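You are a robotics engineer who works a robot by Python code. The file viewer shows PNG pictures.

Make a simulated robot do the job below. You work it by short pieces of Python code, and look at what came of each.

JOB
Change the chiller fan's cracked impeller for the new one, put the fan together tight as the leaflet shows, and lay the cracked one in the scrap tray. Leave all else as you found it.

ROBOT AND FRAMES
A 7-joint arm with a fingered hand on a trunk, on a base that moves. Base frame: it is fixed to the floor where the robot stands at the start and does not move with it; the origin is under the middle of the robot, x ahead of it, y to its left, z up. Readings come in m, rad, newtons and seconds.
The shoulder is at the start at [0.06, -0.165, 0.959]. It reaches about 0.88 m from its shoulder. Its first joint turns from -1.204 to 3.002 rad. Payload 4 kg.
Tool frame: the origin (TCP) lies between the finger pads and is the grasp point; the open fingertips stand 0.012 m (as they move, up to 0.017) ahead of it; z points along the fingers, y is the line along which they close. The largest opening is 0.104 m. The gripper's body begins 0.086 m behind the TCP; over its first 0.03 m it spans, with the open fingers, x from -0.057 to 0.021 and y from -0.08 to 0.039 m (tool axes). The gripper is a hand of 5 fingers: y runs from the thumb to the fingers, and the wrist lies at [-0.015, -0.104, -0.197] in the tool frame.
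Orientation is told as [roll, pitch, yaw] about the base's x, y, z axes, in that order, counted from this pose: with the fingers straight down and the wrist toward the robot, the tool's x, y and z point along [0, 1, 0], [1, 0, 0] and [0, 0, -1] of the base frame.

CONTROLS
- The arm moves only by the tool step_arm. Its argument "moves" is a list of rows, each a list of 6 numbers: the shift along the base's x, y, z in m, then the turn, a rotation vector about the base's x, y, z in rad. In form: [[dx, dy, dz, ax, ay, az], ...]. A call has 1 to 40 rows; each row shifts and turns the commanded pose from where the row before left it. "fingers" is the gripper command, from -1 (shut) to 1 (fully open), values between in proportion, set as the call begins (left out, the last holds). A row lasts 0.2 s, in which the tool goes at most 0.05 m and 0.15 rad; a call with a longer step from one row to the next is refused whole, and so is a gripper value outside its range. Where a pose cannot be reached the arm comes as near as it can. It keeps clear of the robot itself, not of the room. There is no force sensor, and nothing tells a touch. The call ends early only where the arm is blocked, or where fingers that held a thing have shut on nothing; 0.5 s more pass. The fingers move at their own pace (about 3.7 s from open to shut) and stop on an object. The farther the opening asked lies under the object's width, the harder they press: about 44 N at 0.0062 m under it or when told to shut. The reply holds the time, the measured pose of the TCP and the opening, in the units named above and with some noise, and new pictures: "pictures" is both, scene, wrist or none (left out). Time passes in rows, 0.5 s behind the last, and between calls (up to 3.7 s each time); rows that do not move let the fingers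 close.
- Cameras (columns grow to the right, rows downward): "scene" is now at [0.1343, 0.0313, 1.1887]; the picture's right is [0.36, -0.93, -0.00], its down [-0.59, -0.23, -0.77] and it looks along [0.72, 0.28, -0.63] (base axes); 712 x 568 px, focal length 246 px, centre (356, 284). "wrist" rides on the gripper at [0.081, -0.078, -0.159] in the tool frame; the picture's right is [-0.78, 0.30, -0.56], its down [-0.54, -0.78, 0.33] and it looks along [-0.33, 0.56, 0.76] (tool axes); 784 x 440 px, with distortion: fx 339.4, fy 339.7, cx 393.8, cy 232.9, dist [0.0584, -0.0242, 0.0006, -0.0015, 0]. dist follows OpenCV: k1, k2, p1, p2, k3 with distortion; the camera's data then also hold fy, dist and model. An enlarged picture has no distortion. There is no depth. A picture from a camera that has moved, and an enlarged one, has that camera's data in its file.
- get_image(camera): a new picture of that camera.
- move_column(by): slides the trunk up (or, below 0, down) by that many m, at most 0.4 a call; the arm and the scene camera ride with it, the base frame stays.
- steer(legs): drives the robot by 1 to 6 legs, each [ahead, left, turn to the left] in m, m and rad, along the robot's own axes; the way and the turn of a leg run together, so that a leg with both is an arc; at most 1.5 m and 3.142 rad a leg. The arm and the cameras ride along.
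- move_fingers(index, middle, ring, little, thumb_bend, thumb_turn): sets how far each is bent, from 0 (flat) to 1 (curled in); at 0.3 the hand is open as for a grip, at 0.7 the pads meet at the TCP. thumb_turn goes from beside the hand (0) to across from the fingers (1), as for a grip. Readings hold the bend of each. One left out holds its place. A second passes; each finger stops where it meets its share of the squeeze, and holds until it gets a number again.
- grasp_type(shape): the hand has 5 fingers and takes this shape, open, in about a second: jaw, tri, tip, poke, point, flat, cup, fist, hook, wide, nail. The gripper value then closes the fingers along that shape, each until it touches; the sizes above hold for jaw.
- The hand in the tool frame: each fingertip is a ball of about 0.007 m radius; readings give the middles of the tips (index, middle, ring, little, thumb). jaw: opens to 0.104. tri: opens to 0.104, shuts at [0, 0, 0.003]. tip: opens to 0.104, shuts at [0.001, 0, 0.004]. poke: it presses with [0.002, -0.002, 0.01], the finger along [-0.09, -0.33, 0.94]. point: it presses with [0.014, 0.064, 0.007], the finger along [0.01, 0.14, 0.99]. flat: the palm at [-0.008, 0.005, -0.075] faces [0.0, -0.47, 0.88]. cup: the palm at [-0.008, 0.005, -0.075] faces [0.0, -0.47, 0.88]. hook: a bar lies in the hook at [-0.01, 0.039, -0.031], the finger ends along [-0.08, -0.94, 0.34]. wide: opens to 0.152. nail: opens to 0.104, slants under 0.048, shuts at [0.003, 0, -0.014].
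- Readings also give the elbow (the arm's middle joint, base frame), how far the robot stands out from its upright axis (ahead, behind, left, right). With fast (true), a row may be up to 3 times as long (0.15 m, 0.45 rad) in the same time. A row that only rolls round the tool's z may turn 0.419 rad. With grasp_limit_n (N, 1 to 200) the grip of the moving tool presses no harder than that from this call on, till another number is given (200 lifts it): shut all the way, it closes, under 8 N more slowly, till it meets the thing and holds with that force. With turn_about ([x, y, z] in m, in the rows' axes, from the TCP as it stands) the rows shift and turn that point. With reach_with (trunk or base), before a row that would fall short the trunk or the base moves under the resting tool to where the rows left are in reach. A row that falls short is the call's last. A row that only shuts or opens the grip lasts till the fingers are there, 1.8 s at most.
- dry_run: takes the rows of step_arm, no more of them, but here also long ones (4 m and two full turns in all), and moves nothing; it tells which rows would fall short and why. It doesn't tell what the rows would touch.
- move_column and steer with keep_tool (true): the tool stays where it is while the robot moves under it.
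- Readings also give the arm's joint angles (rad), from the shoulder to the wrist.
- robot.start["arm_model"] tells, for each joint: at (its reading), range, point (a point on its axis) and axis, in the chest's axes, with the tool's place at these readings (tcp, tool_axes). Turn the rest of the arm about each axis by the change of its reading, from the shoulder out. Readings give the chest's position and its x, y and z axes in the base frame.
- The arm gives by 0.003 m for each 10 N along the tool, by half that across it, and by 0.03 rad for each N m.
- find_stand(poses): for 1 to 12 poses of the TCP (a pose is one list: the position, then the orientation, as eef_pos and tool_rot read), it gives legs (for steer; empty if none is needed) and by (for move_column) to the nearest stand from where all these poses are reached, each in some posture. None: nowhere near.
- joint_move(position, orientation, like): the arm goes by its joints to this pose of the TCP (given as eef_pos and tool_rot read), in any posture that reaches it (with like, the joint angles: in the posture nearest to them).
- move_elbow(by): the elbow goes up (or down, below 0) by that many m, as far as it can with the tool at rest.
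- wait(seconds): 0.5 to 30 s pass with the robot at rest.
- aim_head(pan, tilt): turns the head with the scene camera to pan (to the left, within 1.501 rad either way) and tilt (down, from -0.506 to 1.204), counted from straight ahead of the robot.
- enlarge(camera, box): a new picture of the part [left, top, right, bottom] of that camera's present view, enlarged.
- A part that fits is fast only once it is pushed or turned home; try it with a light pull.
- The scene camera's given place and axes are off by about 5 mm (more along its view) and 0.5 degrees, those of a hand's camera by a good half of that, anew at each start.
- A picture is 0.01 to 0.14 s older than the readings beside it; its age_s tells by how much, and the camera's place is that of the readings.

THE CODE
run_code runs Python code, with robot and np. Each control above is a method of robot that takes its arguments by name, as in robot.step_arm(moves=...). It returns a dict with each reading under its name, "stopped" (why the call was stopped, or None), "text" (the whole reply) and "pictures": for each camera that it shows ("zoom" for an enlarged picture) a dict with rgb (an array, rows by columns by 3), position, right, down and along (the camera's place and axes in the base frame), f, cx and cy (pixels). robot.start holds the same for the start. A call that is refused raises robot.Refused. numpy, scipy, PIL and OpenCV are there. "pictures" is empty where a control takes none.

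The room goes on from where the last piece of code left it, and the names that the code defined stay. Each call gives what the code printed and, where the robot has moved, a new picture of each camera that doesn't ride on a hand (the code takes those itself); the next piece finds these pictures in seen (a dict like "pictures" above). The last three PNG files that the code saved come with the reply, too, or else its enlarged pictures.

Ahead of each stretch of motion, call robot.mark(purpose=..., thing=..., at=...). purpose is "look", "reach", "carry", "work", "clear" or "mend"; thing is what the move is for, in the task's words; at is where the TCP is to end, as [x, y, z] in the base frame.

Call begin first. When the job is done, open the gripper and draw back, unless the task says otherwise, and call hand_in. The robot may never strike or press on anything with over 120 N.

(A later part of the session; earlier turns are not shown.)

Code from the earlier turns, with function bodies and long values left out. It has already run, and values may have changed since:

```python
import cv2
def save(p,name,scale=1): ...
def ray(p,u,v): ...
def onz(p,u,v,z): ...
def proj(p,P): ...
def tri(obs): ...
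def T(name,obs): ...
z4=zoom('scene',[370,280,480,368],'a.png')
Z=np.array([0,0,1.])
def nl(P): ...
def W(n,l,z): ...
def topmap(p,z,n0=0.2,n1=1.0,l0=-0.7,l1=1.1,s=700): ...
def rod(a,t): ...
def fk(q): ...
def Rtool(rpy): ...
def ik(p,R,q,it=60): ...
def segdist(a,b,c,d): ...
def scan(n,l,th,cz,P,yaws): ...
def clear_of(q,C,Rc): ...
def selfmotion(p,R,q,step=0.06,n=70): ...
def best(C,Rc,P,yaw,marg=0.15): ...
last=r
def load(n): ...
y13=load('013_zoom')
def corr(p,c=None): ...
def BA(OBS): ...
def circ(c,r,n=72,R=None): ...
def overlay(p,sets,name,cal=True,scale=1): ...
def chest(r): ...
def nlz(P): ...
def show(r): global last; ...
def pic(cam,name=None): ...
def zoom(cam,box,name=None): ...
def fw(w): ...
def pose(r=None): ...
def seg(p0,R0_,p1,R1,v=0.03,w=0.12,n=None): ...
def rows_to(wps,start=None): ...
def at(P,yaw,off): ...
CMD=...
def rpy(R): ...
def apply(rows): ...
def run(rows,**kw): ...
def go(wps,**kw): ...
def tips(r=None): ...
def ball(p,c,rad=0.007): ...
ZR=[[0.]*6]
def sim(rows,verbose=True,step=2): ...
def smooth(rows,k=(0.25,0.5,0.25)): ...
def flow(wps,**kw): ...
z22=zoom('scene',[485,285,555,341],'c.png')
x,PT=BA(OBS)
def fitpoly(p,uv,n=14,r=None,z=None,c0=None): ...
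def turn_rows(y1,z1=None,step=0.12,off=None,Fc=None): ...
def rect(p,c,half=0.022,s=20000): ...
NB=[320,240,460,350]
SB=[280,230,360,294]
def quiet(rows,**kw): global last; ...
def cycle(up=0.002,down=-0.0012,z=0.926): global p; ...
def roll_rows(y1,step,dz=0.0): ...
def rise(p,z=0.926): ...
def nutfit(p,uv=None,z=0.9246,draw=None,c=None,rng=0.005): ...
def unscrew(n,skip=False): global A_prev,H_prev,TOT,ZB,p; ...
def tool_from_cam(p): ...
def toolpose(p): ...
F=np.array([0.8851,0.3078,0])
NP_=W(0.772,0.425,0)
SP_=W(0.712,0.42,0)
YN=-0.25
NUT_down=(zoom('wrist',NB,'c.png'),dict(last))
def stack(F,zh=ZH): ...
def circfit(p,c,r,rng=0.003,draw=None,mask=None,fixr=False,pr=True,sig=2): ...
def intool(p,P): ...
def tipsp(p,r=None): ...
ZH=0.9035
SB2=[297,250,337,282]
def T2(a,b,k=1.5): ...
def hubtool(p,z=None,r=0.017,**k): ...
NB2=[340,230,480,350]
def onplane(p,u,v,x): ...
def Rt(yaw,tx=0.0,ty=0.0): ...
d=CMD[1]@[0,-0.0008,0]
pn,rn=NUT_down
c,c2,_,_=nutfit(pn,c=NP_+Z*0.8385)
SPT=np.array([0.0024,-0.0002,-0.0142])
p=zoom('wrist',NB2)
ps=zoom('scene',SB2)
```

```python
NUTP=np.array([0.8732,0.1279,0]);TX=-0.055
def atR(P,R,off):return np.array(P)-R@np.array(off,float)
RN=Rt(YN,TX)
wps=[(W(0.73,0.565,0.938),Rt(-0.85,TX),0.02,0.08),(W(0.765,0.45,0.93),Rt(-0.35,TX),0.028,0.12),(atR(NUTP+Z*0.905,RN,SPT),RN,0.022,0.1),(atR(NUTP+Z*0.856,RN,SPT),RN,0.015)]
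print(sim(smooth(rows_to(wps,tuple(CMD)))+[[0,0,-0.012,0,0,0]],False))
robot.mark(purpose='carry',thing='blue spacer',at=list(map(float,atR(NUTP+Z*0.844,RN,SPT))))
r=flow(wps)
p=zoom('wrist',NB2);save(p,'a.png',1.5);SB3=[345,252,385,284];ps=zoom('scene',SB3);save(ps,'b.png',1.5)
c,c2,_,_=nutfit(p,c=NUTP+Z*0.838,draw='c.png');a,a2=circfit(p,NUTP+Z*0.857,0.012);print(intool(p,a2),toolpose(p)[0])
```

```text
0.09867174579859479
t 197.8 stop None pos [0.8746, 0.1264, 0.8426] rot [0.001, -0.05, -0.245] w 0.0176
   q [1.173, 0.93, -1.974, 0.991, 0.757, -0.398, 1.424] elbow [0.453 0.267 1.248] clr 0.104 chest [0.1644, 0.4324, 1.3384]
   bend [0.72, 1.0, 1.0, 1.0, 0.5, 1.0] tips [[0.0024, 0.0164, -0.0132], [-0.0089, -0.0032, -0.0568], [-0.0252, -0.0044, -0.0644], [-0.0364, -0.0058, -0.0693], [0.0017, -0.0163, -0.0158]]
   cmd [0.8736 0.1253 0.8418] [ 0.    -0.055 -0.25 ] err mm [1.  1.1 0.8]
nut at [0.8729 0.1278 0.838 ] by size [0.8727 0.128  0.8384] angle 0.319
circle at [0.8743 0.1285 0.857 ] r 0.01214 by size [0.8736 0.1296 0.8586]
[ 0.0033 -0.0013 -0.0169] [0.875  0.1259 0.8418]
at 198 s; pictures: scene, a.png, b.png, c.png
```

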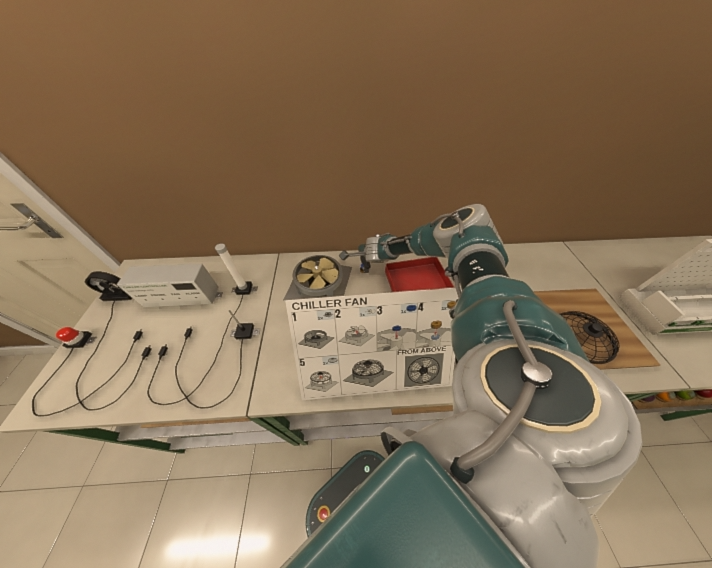

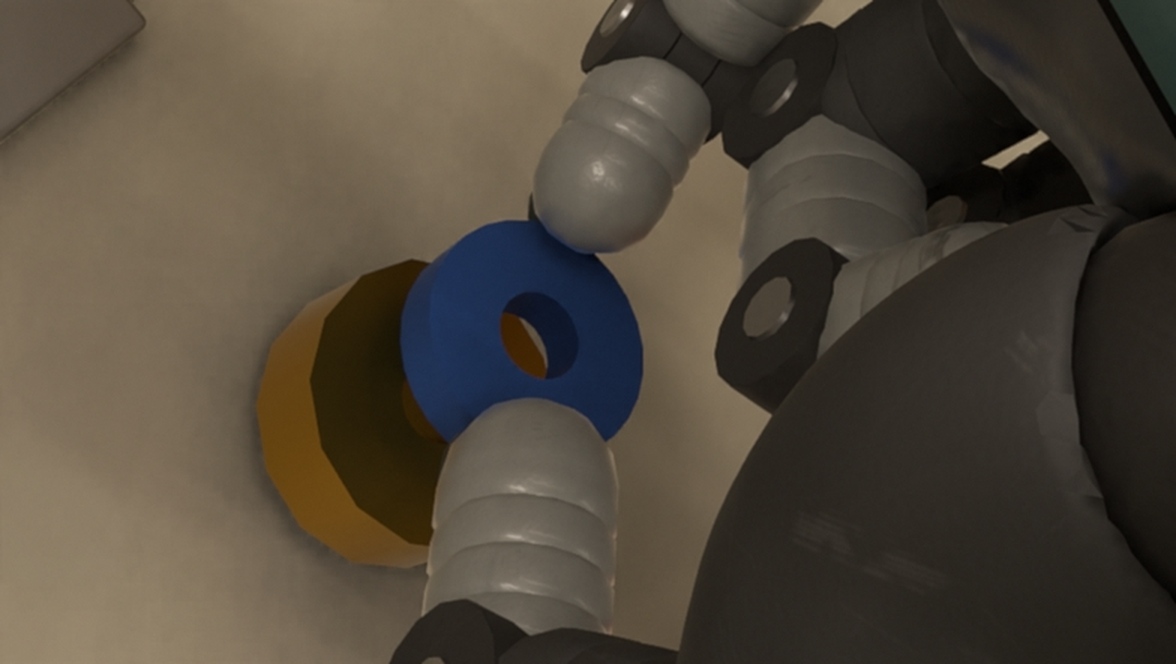

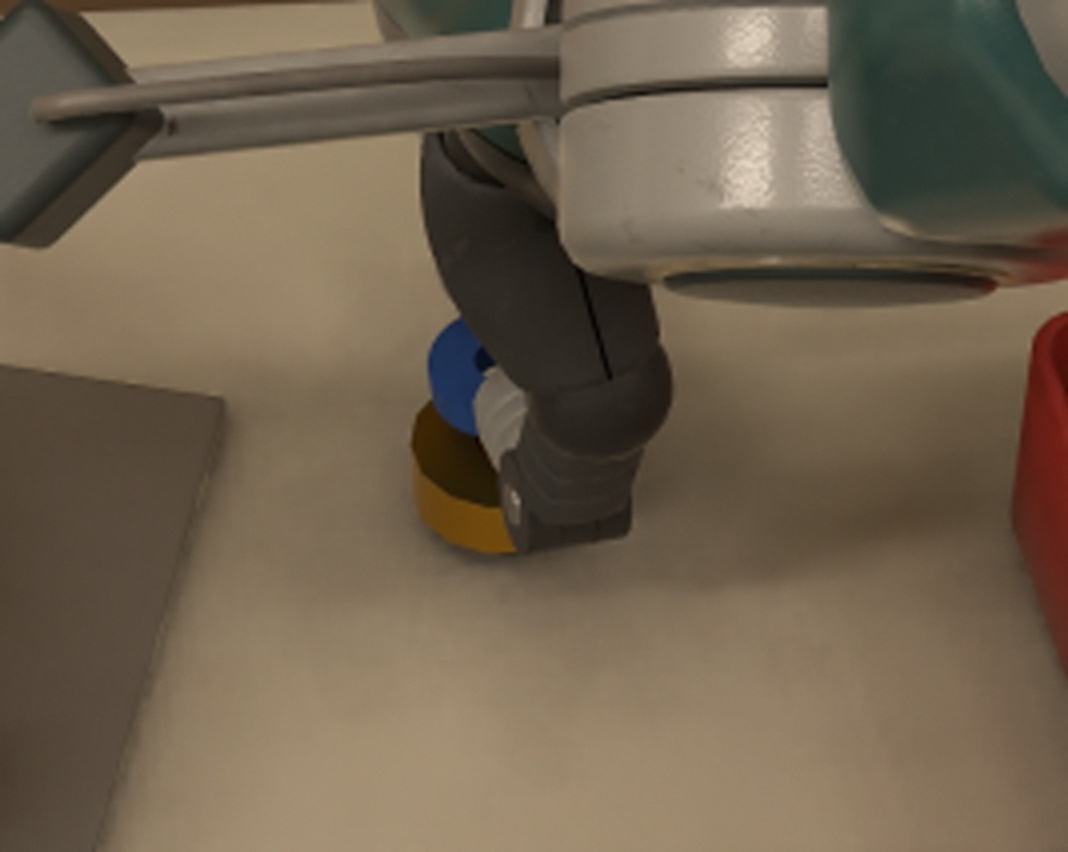

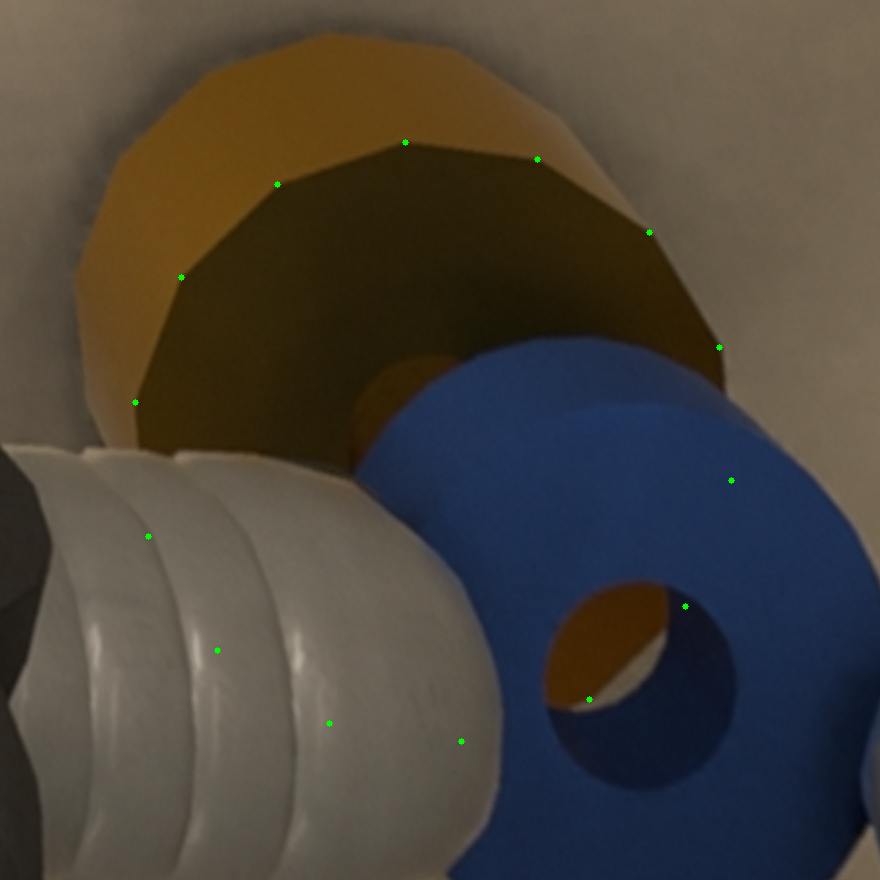

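```python
r=run([[-0.001,-0.0003,-0.005,0,0,0],[-0.0005,-0.0001,-0.004,0,0,0],[0,0,-0.0025,0,0,0],[0,0,-0.0018,0,0,0]])
p=zoom('wrist',NB2);save(p,'a.png',1.5);ps=zoom('scene',SB3);save(ps,'b.png',1.5)
c,c2,_,_=nutfit(p,c=NUTP+Z*0.838,rng=0.002);a,a2=circfit(p,NUTP+Z*0.844,0.012);print(intool(p,a2),toolpose(p)[0])
```

```text
t 198.9 stop None pos [0.8731, 0.1261, 0.83] rot [0.004, -0.053, -0.248] w 0.0185
   q [1.164, 0.906, -2.005, 0.956, 0.745, -0.368, 1.466] elbow [0.455 0.274 1.24 ] clr 0.098 chest [0.1636, 0.4321, 1.3375]
   bend [0.72, 1.0, 1.0, 1.0, 0.5, 1.0] tips [[0.0031, 0.016, -0.0137], [-0.0089, -0.0032, -0.0568], [-0.0252, -0.0044, -0.0644], [-0.0364, -0.0058, -0.0693], [0.0008, -0.0173, -0.0156]]
   cmd [0.8721 0.1249 0.8285] [ 0.    -0.055 -0.25 ] err mm [1.  1.2 1.5]
nut at [0.8723 0.1282 0.838 ] by size [0.8721 0.1285 0.8385] angle 0.320
circle at [0.8737 0.1263 0.844 ] r 0.01196 by size [0.8739 0.126  0.8436]
[ 0.0008  0.0009 -0.0133] [0.8734 0.1253 0.8303]
at 199 s; pictures: scene, a.png, b.png
```

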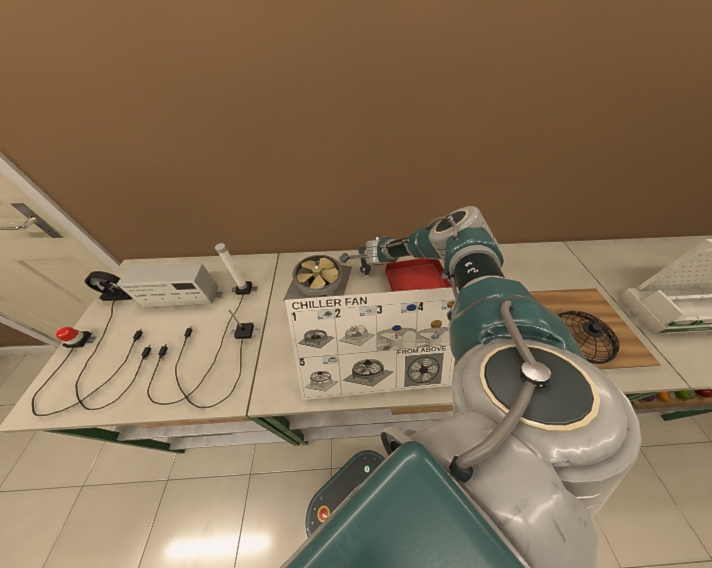

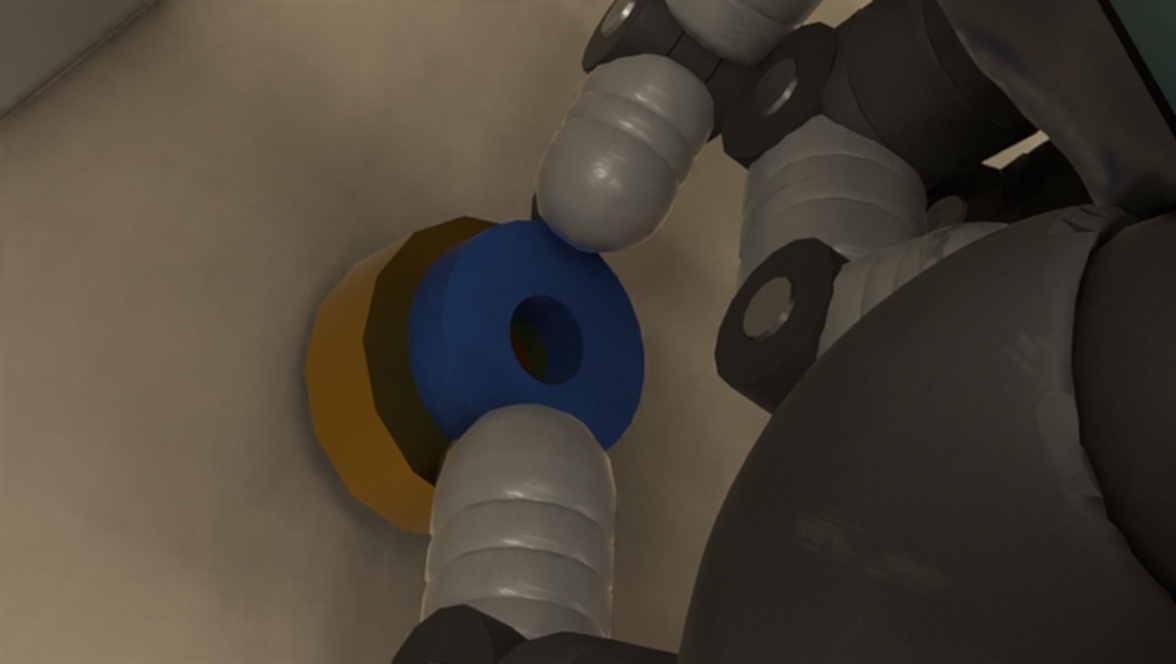

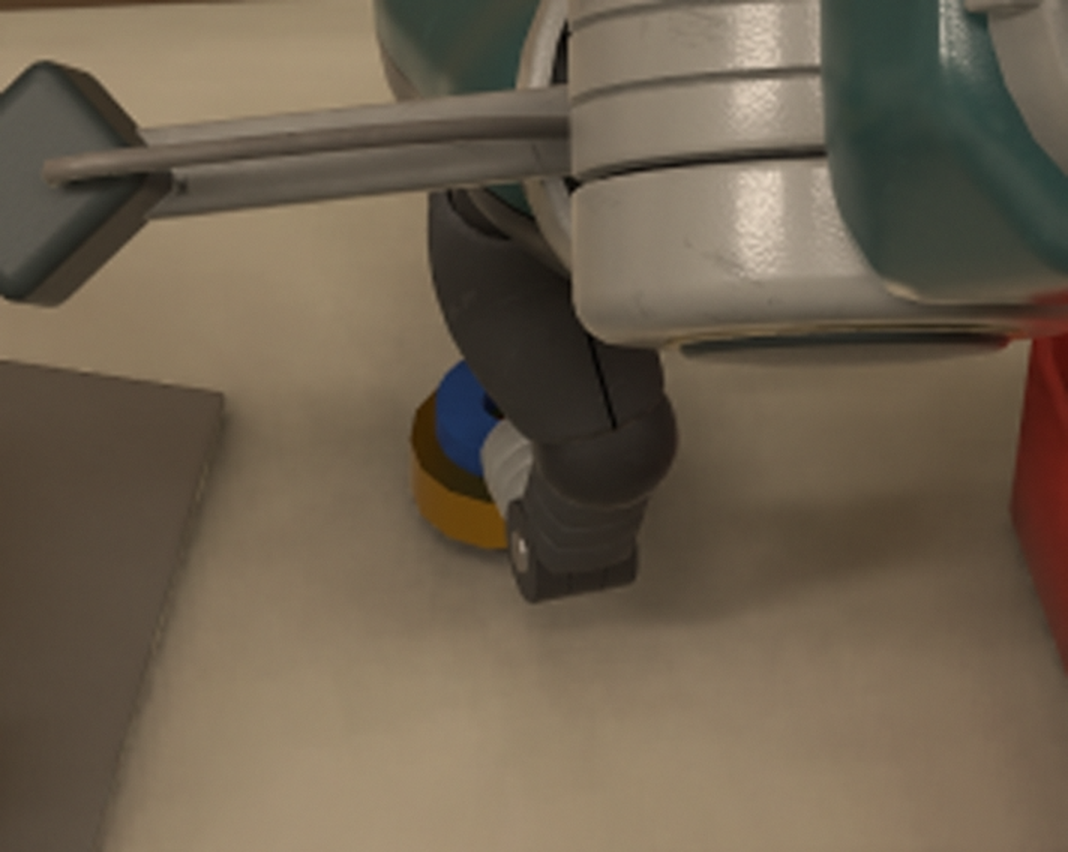

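```python
robot.mark(purpose='clear',thing='blue spacer',at=list(map(float,NUTP+Z*0.90)))
r=run(ZR,fingers=fw(0.033),grasp_limit_n=10)
p=zoom('wrist',NB2);save(p,'a.png',1.5);SP_down=(p,dict(last),CMD[0].copy())
c,c2,_,_=nutfit(p,c=NUTP+Z*0.838,rng=0.002);a,a2=circfit(p,NUTP+Z*0.844,0.012);print(intool(p,a),intool(p,a2),toolpose(p)[0])
```

```text
t 200.6 stop None pos [0.8731, 0.1246, 0.8273] rot [0.001, -0.051, -0.247] w 0.0332
   q [1.161, 0.904, -2.004, 0.955, 0.742, -0.368, 1.47] elbow [0.456 0.277 1.24 ] clr 0.098 chest [0.1644, 0.4298, 1.3377]
   bend [0.7, 0.93, 0.96, 0.97, 0.5, 1.0] tips [[0.0019, 0.0231, -0.0143], [-0.0092, -0.0044, -0.0464], [-0.0249, -0.0075, -0.0567], [-0.0359, -0.0083, -0.0631], [0.0014, -0.0242, -0.0152]]
   cmd [0.8721 0.1249 0.8285] [ 0.    -0.055 -0.25 ] err mm [ 1.  -0.3 -1.2]
nut at [0.8728 0.1277 0.838 ] by size [0.8724 0.1282 0.8387] angle 0.320
circle at [0.8738 0.1257 0.844 ] r 0.01213 by size [0.8731 0.1267 0.8455]
[ 0.0005  0.0011 -0.0155] [ 0.0014  0.0003 -0.017 ] [0.8734 0.1253 0.8285]
at 201 s; pictures: scene, a.png
```

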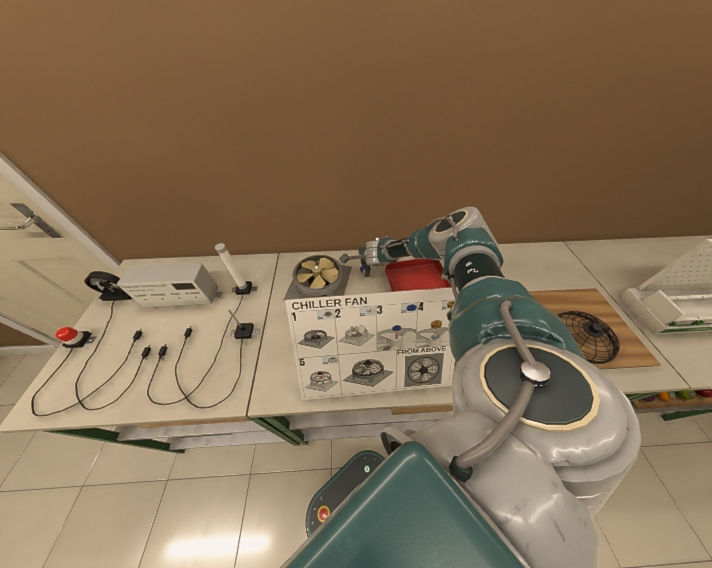

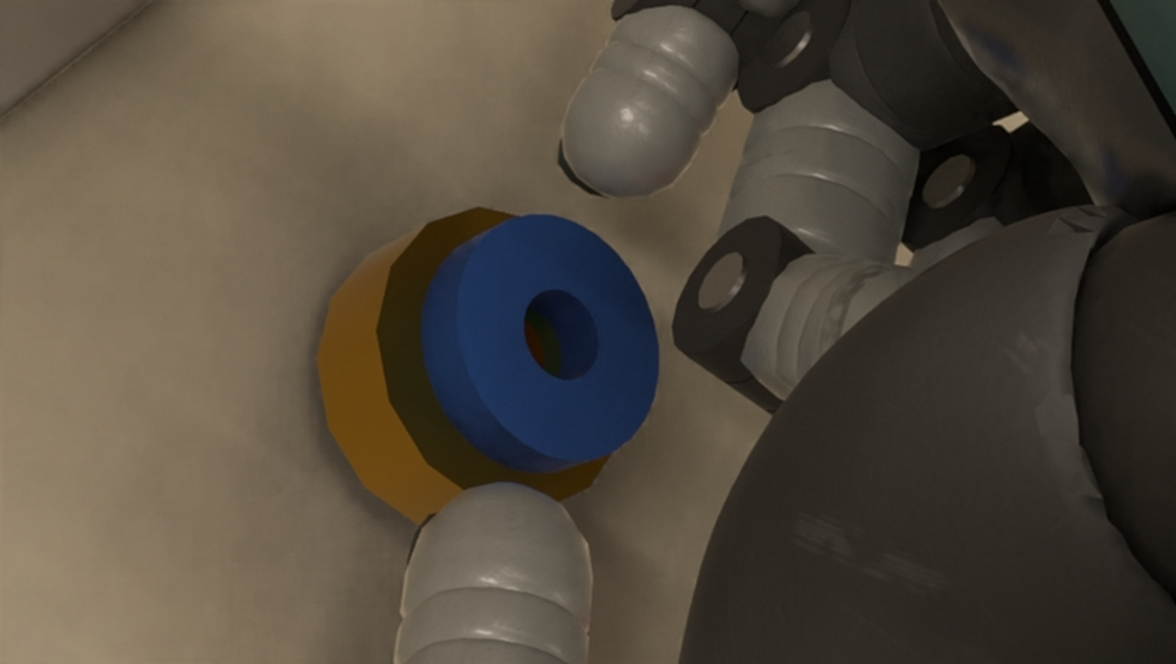

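```python
pf=zoom('scene',[290,250,345,294])
def polar(im,s,name,rs=(0.017,0.023)):
    h=im.shape[0]//2;im=im.copy()
    for rr in rs:cv2.circle(im,(h,h),int(rr*s),(0,255,255),1)
    for a in range(-180,180,30):
        x,y=np.cos(np.radians(a)),-np.sin(np.radians(a));cv2.line(im,(int(h+x*0.023*s),int(h+y*0.023*s)),(int(h+x*0.026*s),int(h+y*0.026*s)),(255,0,0),1);cv2.putText(im,str(a),(int(h+x*0.031*s)-12,int(h+y*0.031*s)+4),0,0.45,(255,0,0))
    save(im,name)
polar(rect(pf,F+Z*0.8895,0.085,5000),5000,'a.png')
HN=PT['hub']*[1,1,0]
polar(rect(z22,HN+Z*0.8525,0.085,5000),5000,'b.png')
ptr=zoom('scene',[375,240,465,312],'c.png')
```

```text
at 201 s; pictures: a.png, b.png, c.png
```

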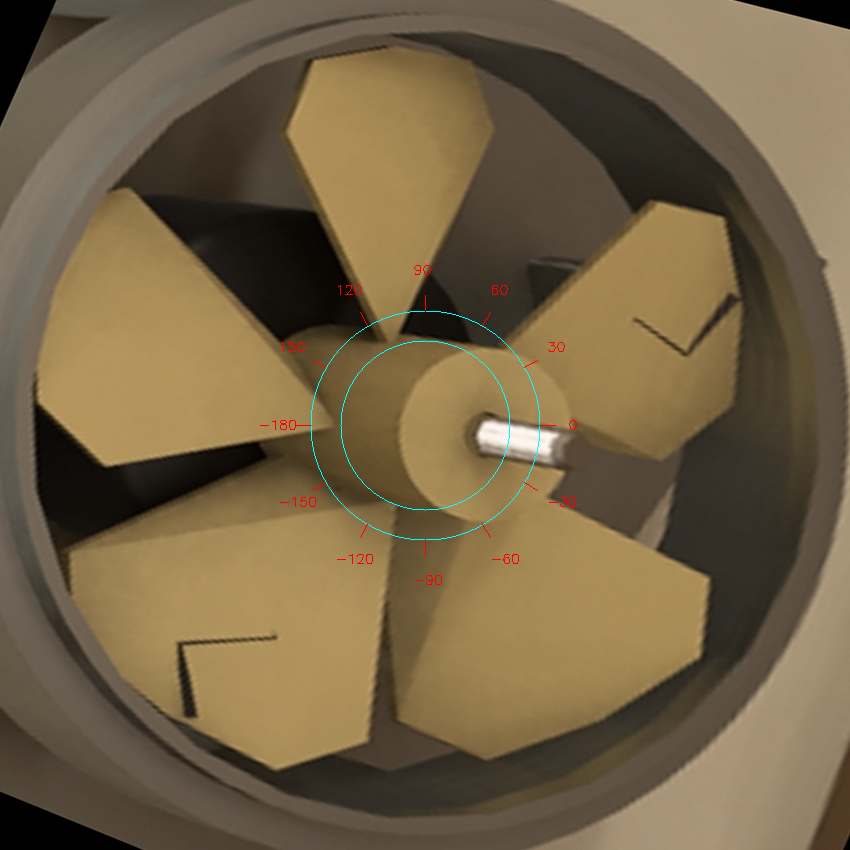

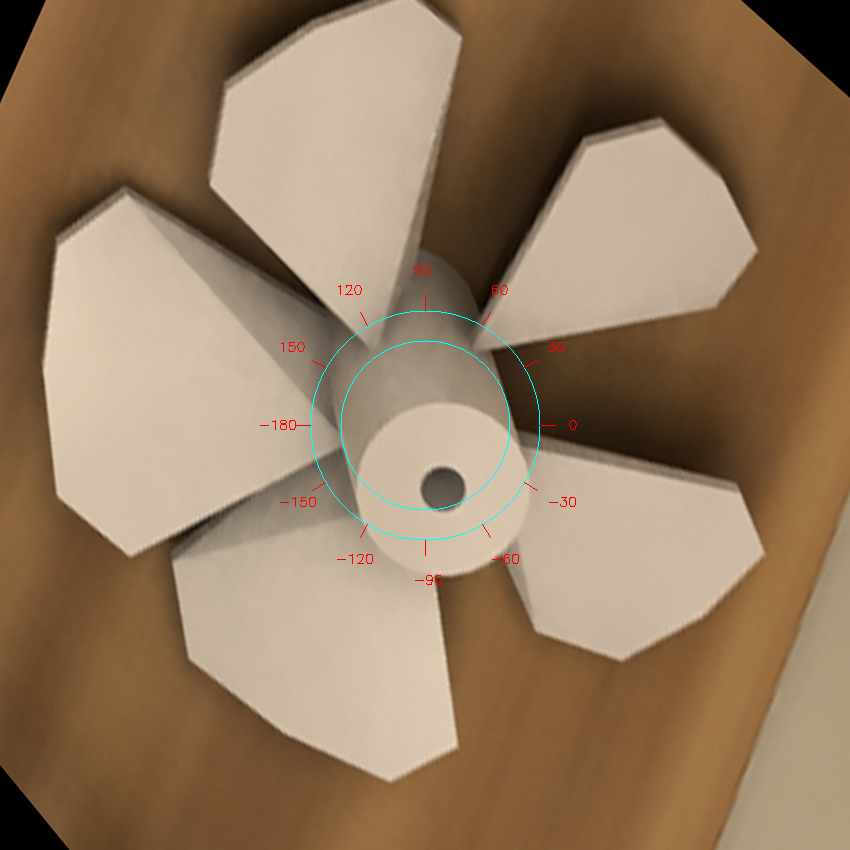

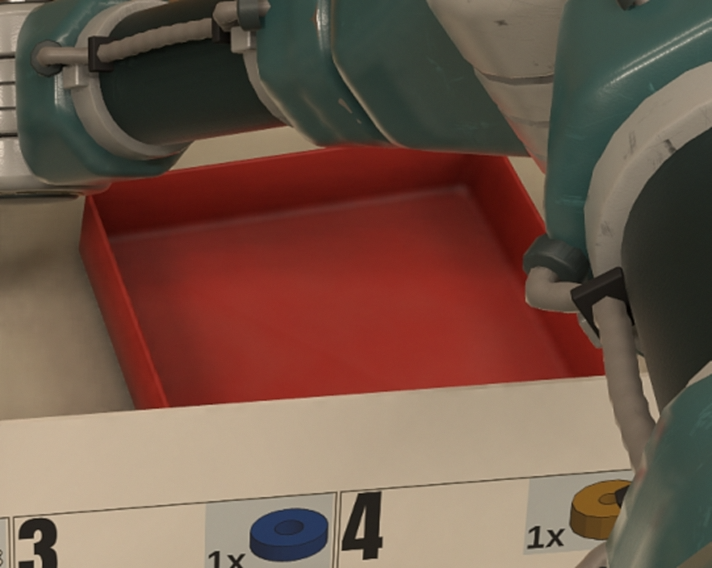

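```python
TC=[PT['trayBL'],PT['trayBR'],onz(corr(z4),459,494,0.867),onz(corr(y13),194,207,0.867)]
print([nl(t) for t in TC]);TRAY=np.mean(TC,0)*[1,1,0];print(nl(TRAY))
YI=-0.56
robot.mark(purpose='reach',thing='cracked impeller',at=list(map(float,F+Z*0.8985)))
r=flow([(CMD[0]+Z*0.025,RN,0.013),(NUTP+Z*0.925,-0.3,0.035),(W(0.735,0.55,0.965),-0.48,0.04),(F+Z*0.962,YI,0.026)])
r=show(robot.grasp_type(shape='tri'))
Fc=F+[-0.0007,-0.0006,0]
r=go([(Fc+Z*0.925,YI,0.006)],fingers=fw(0.046))
p=zoom('wrist',NB);save(p,'a.png',1.5);ps=zoom('scene',SB);save(ps,'b.png',1)
print(hubtool(p),toolpose(p)[0])
```

```text
[array([0.7632, 0.3408]), array([0.7905, 0.1381]), array([0.5916, 0.1109]), array([0.5667, 0.3175])]
[0.678  0.2268]
t 203.6 stop None pos [0.8835, 0.3074, 0.9634] rot [0.0, 0.002, -0.55] w 0.0332
   q [1.47, 0.726, -1.965, 1.276, 0.906, -1.084, 1.71] elbow [0.477 0.348 1.303] clr 0.165 chest [0.1657, 0.4328, 1.3403]
   bend [0.7, 0.93, 0.95, 0.96, 0.5, 1.0] tips [[0.0019, 0.0231, -0.0143], [-0.0092, -0.0044, -0.0464], [-0.0254, -0.0076, -0.0546], [-0.0365, -0.0077, -0.0625], [0.0014, -0.0242, -0.0152]]
   cmd [0.8851 0.3078 0.962 ] [-0.0002 -0.     -0.56  ] err mm [-1.6 -0.4  1.4]
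t 204.5 stop None pos [0.8837, 0.307, 0.9636] rot [0.002, 0.002, -0.55] w 0.0956
   q [1.47, 0.726, -1.965, 1.276, 0.906, -1.084, 1.71] elbow [0.477 0.348 1.304] clr 0.165 chest [0.1656, 0.4325, 1.3403]
   bend [0.3, 0.34, 0.95, 0.96, 0.34, 0.98] tips [[0.0087, 0.0582, 0.0025], [-0.0094, 0.0533, 0.004], [-0.0254, -0.0076, -0.0546], [-0.0365, -0.0077, -0.0625], [0.0009, -0.0586, 0.0015]]
t 206.2 stop None pos [0.8844, 0.3083, 0.9242] rot [0.002, 0.004, -0.55] w 0.0459
   q [1.391, 0.689, -1.958, 1.199, 0.869, -1.028, 1.735] elbow [0.477 0.36  1.282] clr 0.142 chest [0.1657, 0.4325, 1.3403]
   bend [0.52, 0.52, 0.95, 0.96, 0.53, 1.0] tips [[0.0089, 0.0297, 0.004], [-0.0087, 0.0298, 0.0036], [-0.0254, -0.0076, -0.0546], [-0.0366, -0.009, -0.0621], [0.0007, -0.0305, 0.0027]]
   cmd [0.8844 0.3072 0.925 ] [ 0.    0.   -0.56] err mm [-0.   1.1 -0.8]
(array([0.001 , 0.0005, 0.0209]), array([0.0008, 0.0006, 0.0212])) [0.8846 0.3077 0.9244]
at 206 s; pictures: scene, a.png, b.png
```

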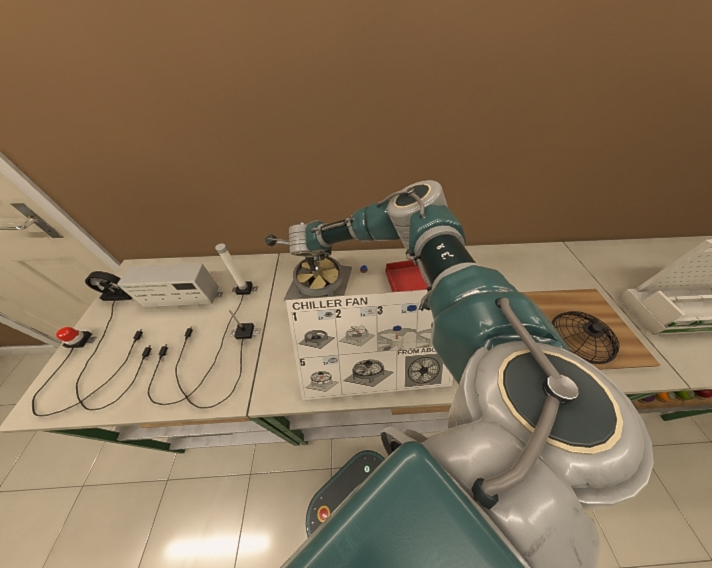

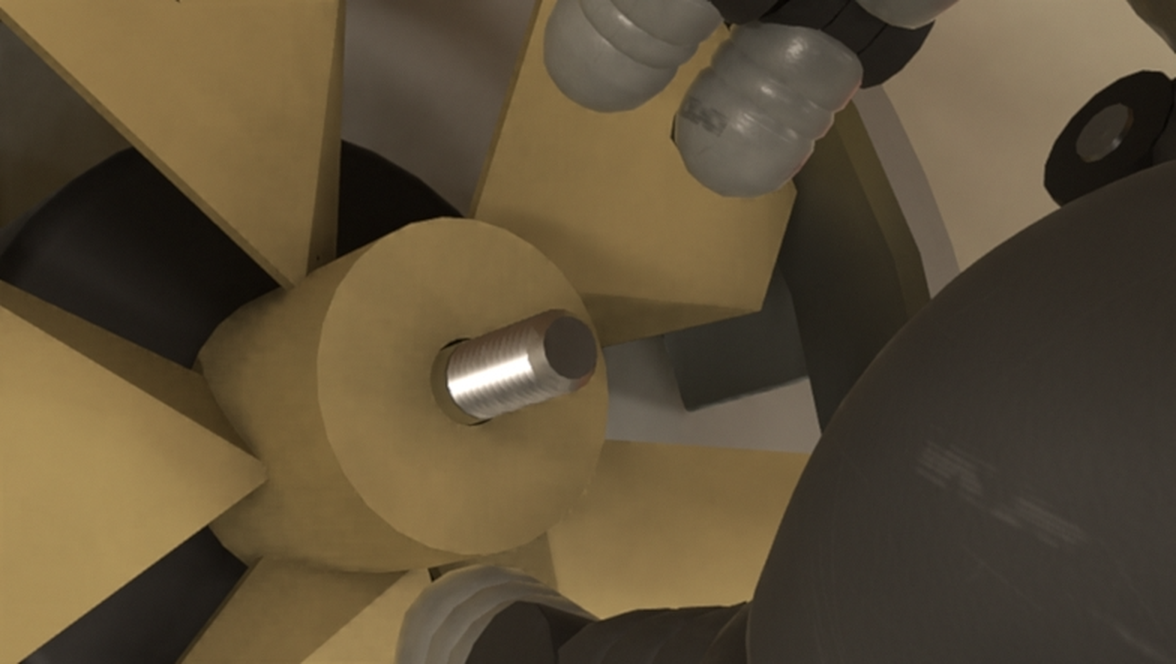

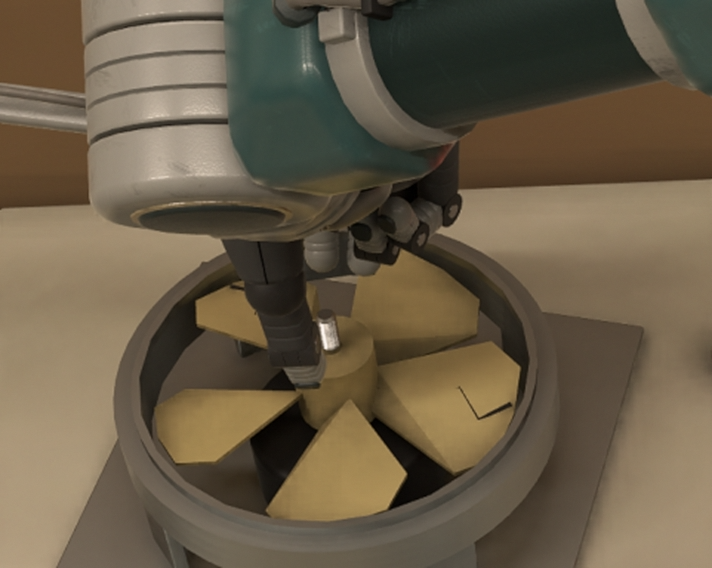

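```python
ZT=0.922
print(intool(p,onz(corr(p),570/1.5,345/1.5,ZT)));REF_top=(p,ps,dict(last),pic('wrist'))
d=CMD[1]@[0.0006,0.0005,0]
r=go([(CMD[0]+d-Z*0.016,YI,0.008),(CMD[0]+d-Z*0.0265,YI,0.005)])
r=run(ZR,fingers=-1,grasp_limit_n=18)
p=zoom('wrist',NB);save(p,'a.png',1.5);ps=zoom('scene',SB);save(ps,'b.png',1)
print(hubtool(p),toolpose(p)[0]);REF_grip=(p,ps,dict(last),CMD[0].copy())
```

```text
[0.0005 0.0008 0.0024]
t 207.7 stop None pos [0.885, 0.3088, 0.8998] rot [0.002, 0.002, -0.55] w 0.0459
   q [1.353, 0.651, -1.983, 1.133, 0.866, -0.977, 1.754] elbow [0.476 0.37  1.27 ] clr 0.129 chest [0.1657, 0.4326, 1.34]
   bend [0.52, 0.52, 0.95, 0.96, 0.53, 1.0] tips [[0.0089, 0.0297, 0.004], [-0.0087, 0.0298, 0.0036], [-0.0254, -0.0076, -0.0546], [-0.0366, -0.009, -0.0621], [0.0007, -0.0305, 0.0027]]
   cmd [0.8851 0.3074 0.8985] [ 0.    0.   -0.56] err mm [-0.1  1.4  1.3]
t 209.5 stop None pos [0.8845, 0.3089, 0.8995] rot [0.002, 0.002, -0.55] w 0.0262
   q [1.353, 0.651, -1.983, 1.133, 0.866, -0.977, 1.754] elbow [0.476 0.37  1.27 ] clr 0.129 chest [0.1655, 0.4327, 1.34]
   bend [0.61, 0.62, 0.99, 1.0, 0.59, 1.0] tips [[0.0078, 0.0189, 0.0025], [-0.01, 0.0184, 0.0029], [-0.0252, -0.007, -0.0615], [-0.0361, -0.0075, -0.0665], [-0.0003, -0.0211, 0.0033]]
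   cmd [0.8851 0.3074 0.8985] [ 0.    0.   -0.56] err mm [-0.6  1.5  1. ]
(array([-0.0004,  0.0013, -0.0038]), array([-0.    ,  0.001 , -0.0044])) [0.8863 0.3082 0.8998]
at 209 s; pictures: scene, a.png, b.png
```

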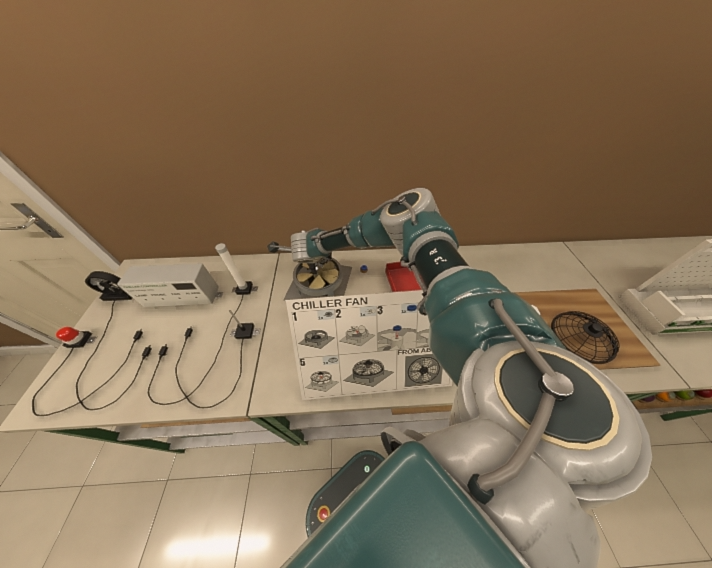

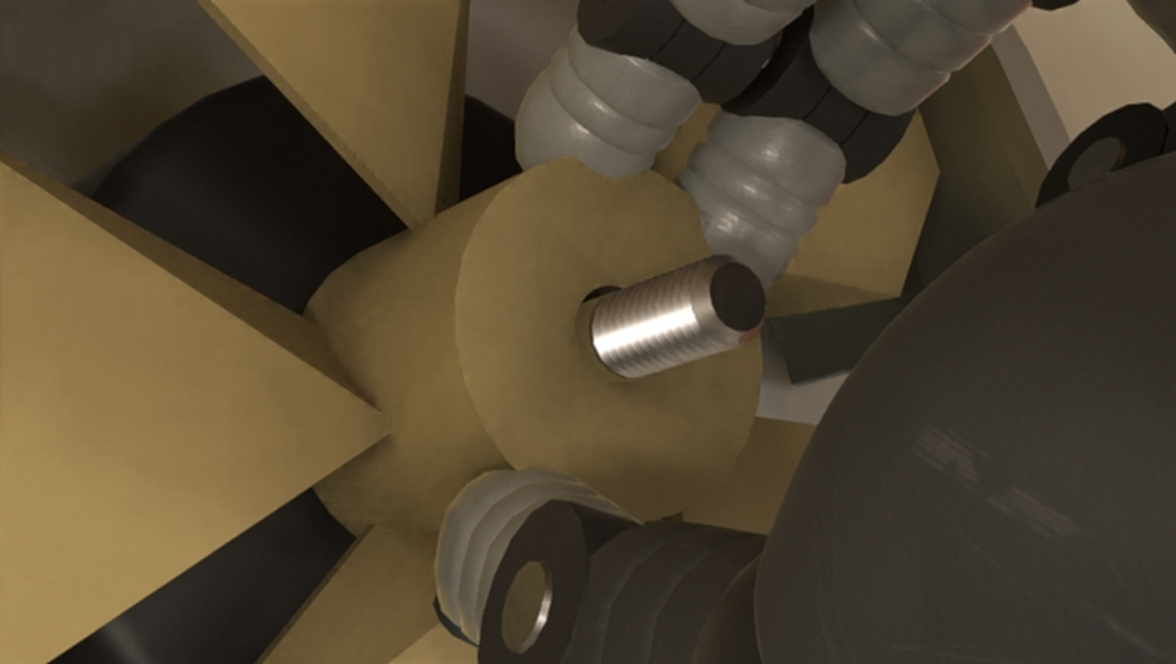

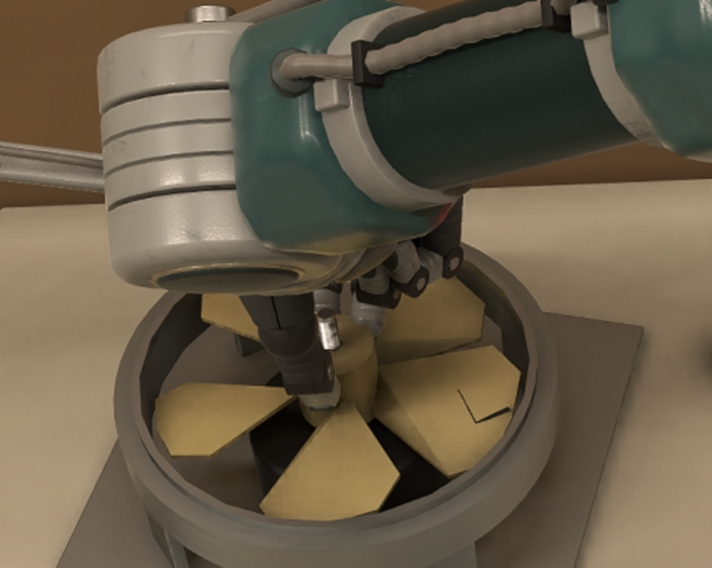

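```python
robot.mark(purpose='carry',thing='cracked impeller',at=list(map(float,TRAY+Z*0.857)))
d=CMD[1]@[0,-0.0005,0]
r=run([[d[0],d[1],0.002,0,0,0],[0,0,0.003,0,0,0]]+[[0,0,0.005,0,0,0]]*2)
p=zoom('wrist',NB);save(p,'a.png',1.5);ps=zoom('scene',SB);save(ps,'b.png',1)
print(hubtool(p,ZH+0.015),toolpose(p)[0])
```

```text
t 210.7 stop None pos [0.8851, 0.3069, 0.9144] rot [0.002, 0.002, -0.55] w 0.0251
   q [1.377, 0.67, -1.972, 1.168, 0.871, -1.004, 1.742] elbow [0.479 0.364 1.277] clr 0.137 chest [0.1653, 0.4327, 1.34]
   bend [0.61, 0.62, 1.0, 1.0, 0.59, 1.0] tips [[0.0096, 0.0184, 0.0034], [-0.01, 0.0184, 0.0029], [-0.0248, -0.005, -0.066], [-0.0371, -0.0059, -0.0708], [-0.0003, -0.0211, 0.0033]]
   cmd [0.8847 0.3077 0.9135] [ 0.    0.   -0.56] err mm [ 0.4 -0.8  0.9]
(array([ 0.0008,  0.0003, -0.0056]), array([ 0.0003,  0.0007, -0.0046])) [0.8863 0.308  0.9129]
at 211 s; pictures: scene, a.png, b.png
```

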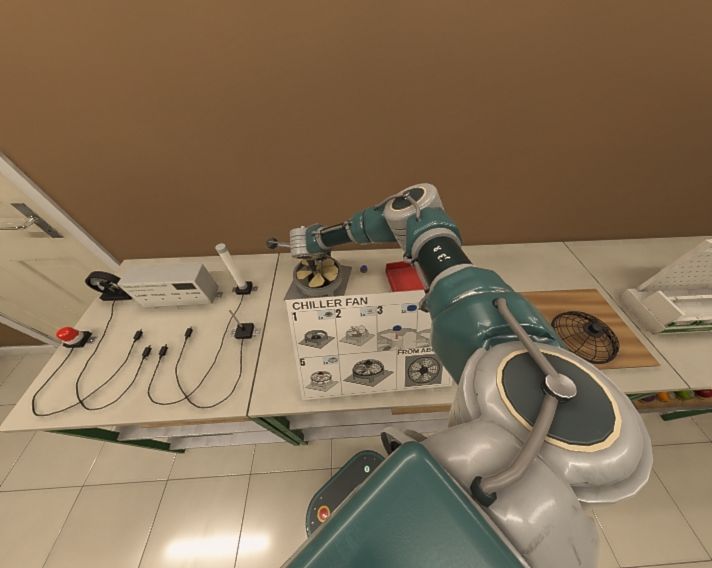

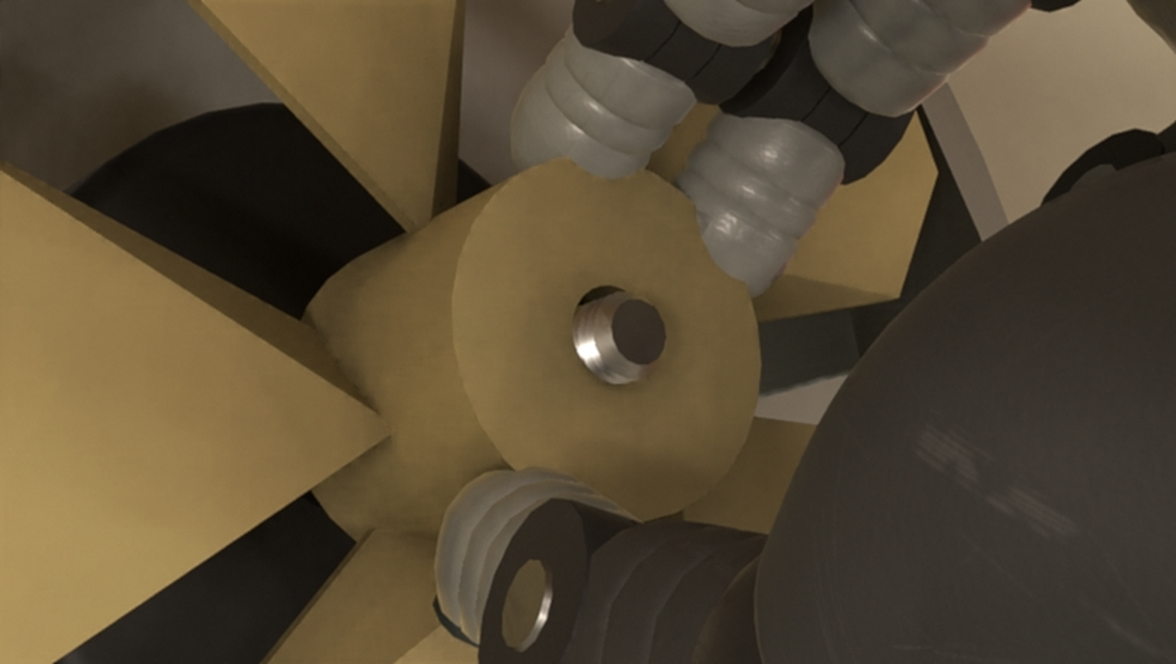

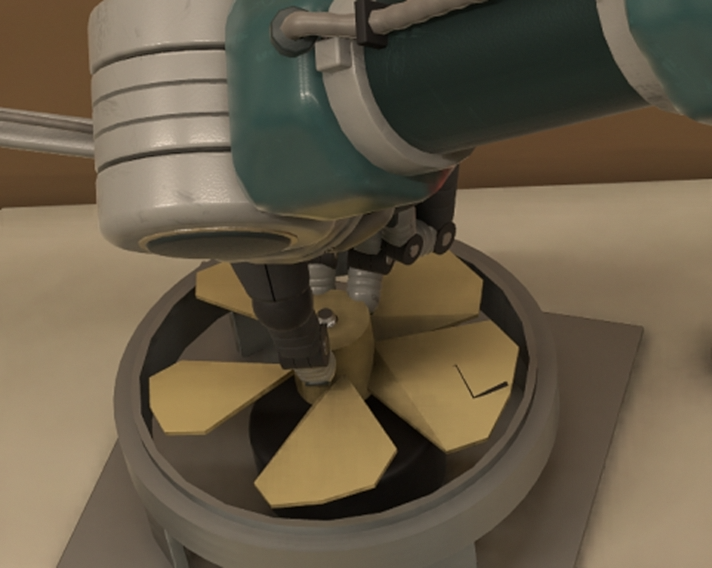

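```python
r=run([[0,0,0.008,0,0,0]]*4)
WB=[130,130,470,440]
REF_end=dict(w=zoom('wrist',NB),wf=pic('wrist'),wb=zoom('wrist',[280,250,420,380]),s=zoom('scene',SB),s2=zoom('scene',[297,245,337,277]),r=dict(last),cmd=CMD[0].copy())
save(REF_end['wf'],'c.png',1.5)
print(hubtool(REF_end['w'],ZH+0.047),toolpose(REF_end['w'])[0])
r=run([[0,0,0.008,0,0,0]]*4)
REF_off=dict(w=zoom('wrist',NB),wf=pic('wrist'),wb=zoom('wrist',[280,250,420,380]),s=zoom('scene',SB),s2=zoom('scene',[297,245,337,277]),r=dict(last),cmd=CMD[0].copy())
save(REF_off['wb'],'a.png',1.5);save(REF_off['s'],'b.png',1.5)
print(hubtool(REF_off['w'],ZH+0.079),toolpose(REF_off['w'])[0])
```

```text
t 212.0 stop None pos [0.8844, 0.3084, 0.9466] rot [0.002, 0.004, -0.55] w 0.0249
   q [1.442, 0.703, -1.972, 1.234, 0.899, -1.054, 1.717] elbow [0.48  0.356 1.298] clr 0.154 chest [0.164, 0.433, 1.3387]
   bend [0.61, 0.62, 1.0, 1.0, 0.59, 1.0] tips [[0.0096, 0.0184, 0.0034], [-0.01, 0.0184, 0.0029], [-0.0248, -0.005, -0.066], [-0.0371, -0.0059, -0.0708], [-0.0003, -0.0211, 0.0033]]
   cmd [0.8847 0.3077 0.9455] [ 0.    0.   -0.56] err mm [-0.3  0.7  1.1]
(array([ 0.0001,  0.0012, -0.0043]), array([ 0.0011,  0.0002, -0.0062])) [0.8857 0.3083 0.9462]
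t 213.2 stop None pos [0.8845, 0.3079, 0.9792] rot [0.002, 0.002, -0.55] w 0.0247
   q [1.494, 0.74, -1.946, 1.297, 0.916, -1.114, 1.686] elbow [0.482 0.345 1.311] clr 0.173 chest [0.1642, 0.4329, 1.3387]
   bend [0.61, 0.62, 1.0, 1.0, 0.59, 1.0] tips [[0.0076, 0.0188, 0.0039], [-0.0074, 0.0185, 0.0035], [-0.0248, -0.005, -0.066], [-0.0371, -0.0059, -0.0708], [-0.0003, -0.0211, 0.0033]]
   cmd [0.8847 0.3077 0.9775] [ 0.    0.   -0.56] err mm [-0.2  0.2  1.7]
(array([-0.0002,  0.0016, -0.0031]), array([ 0.0003,  0.0012, -0.0039])) [0.8861 0.308  0.9794]
at 213 s; pictures: scene, c.png, a.png, b.png
```

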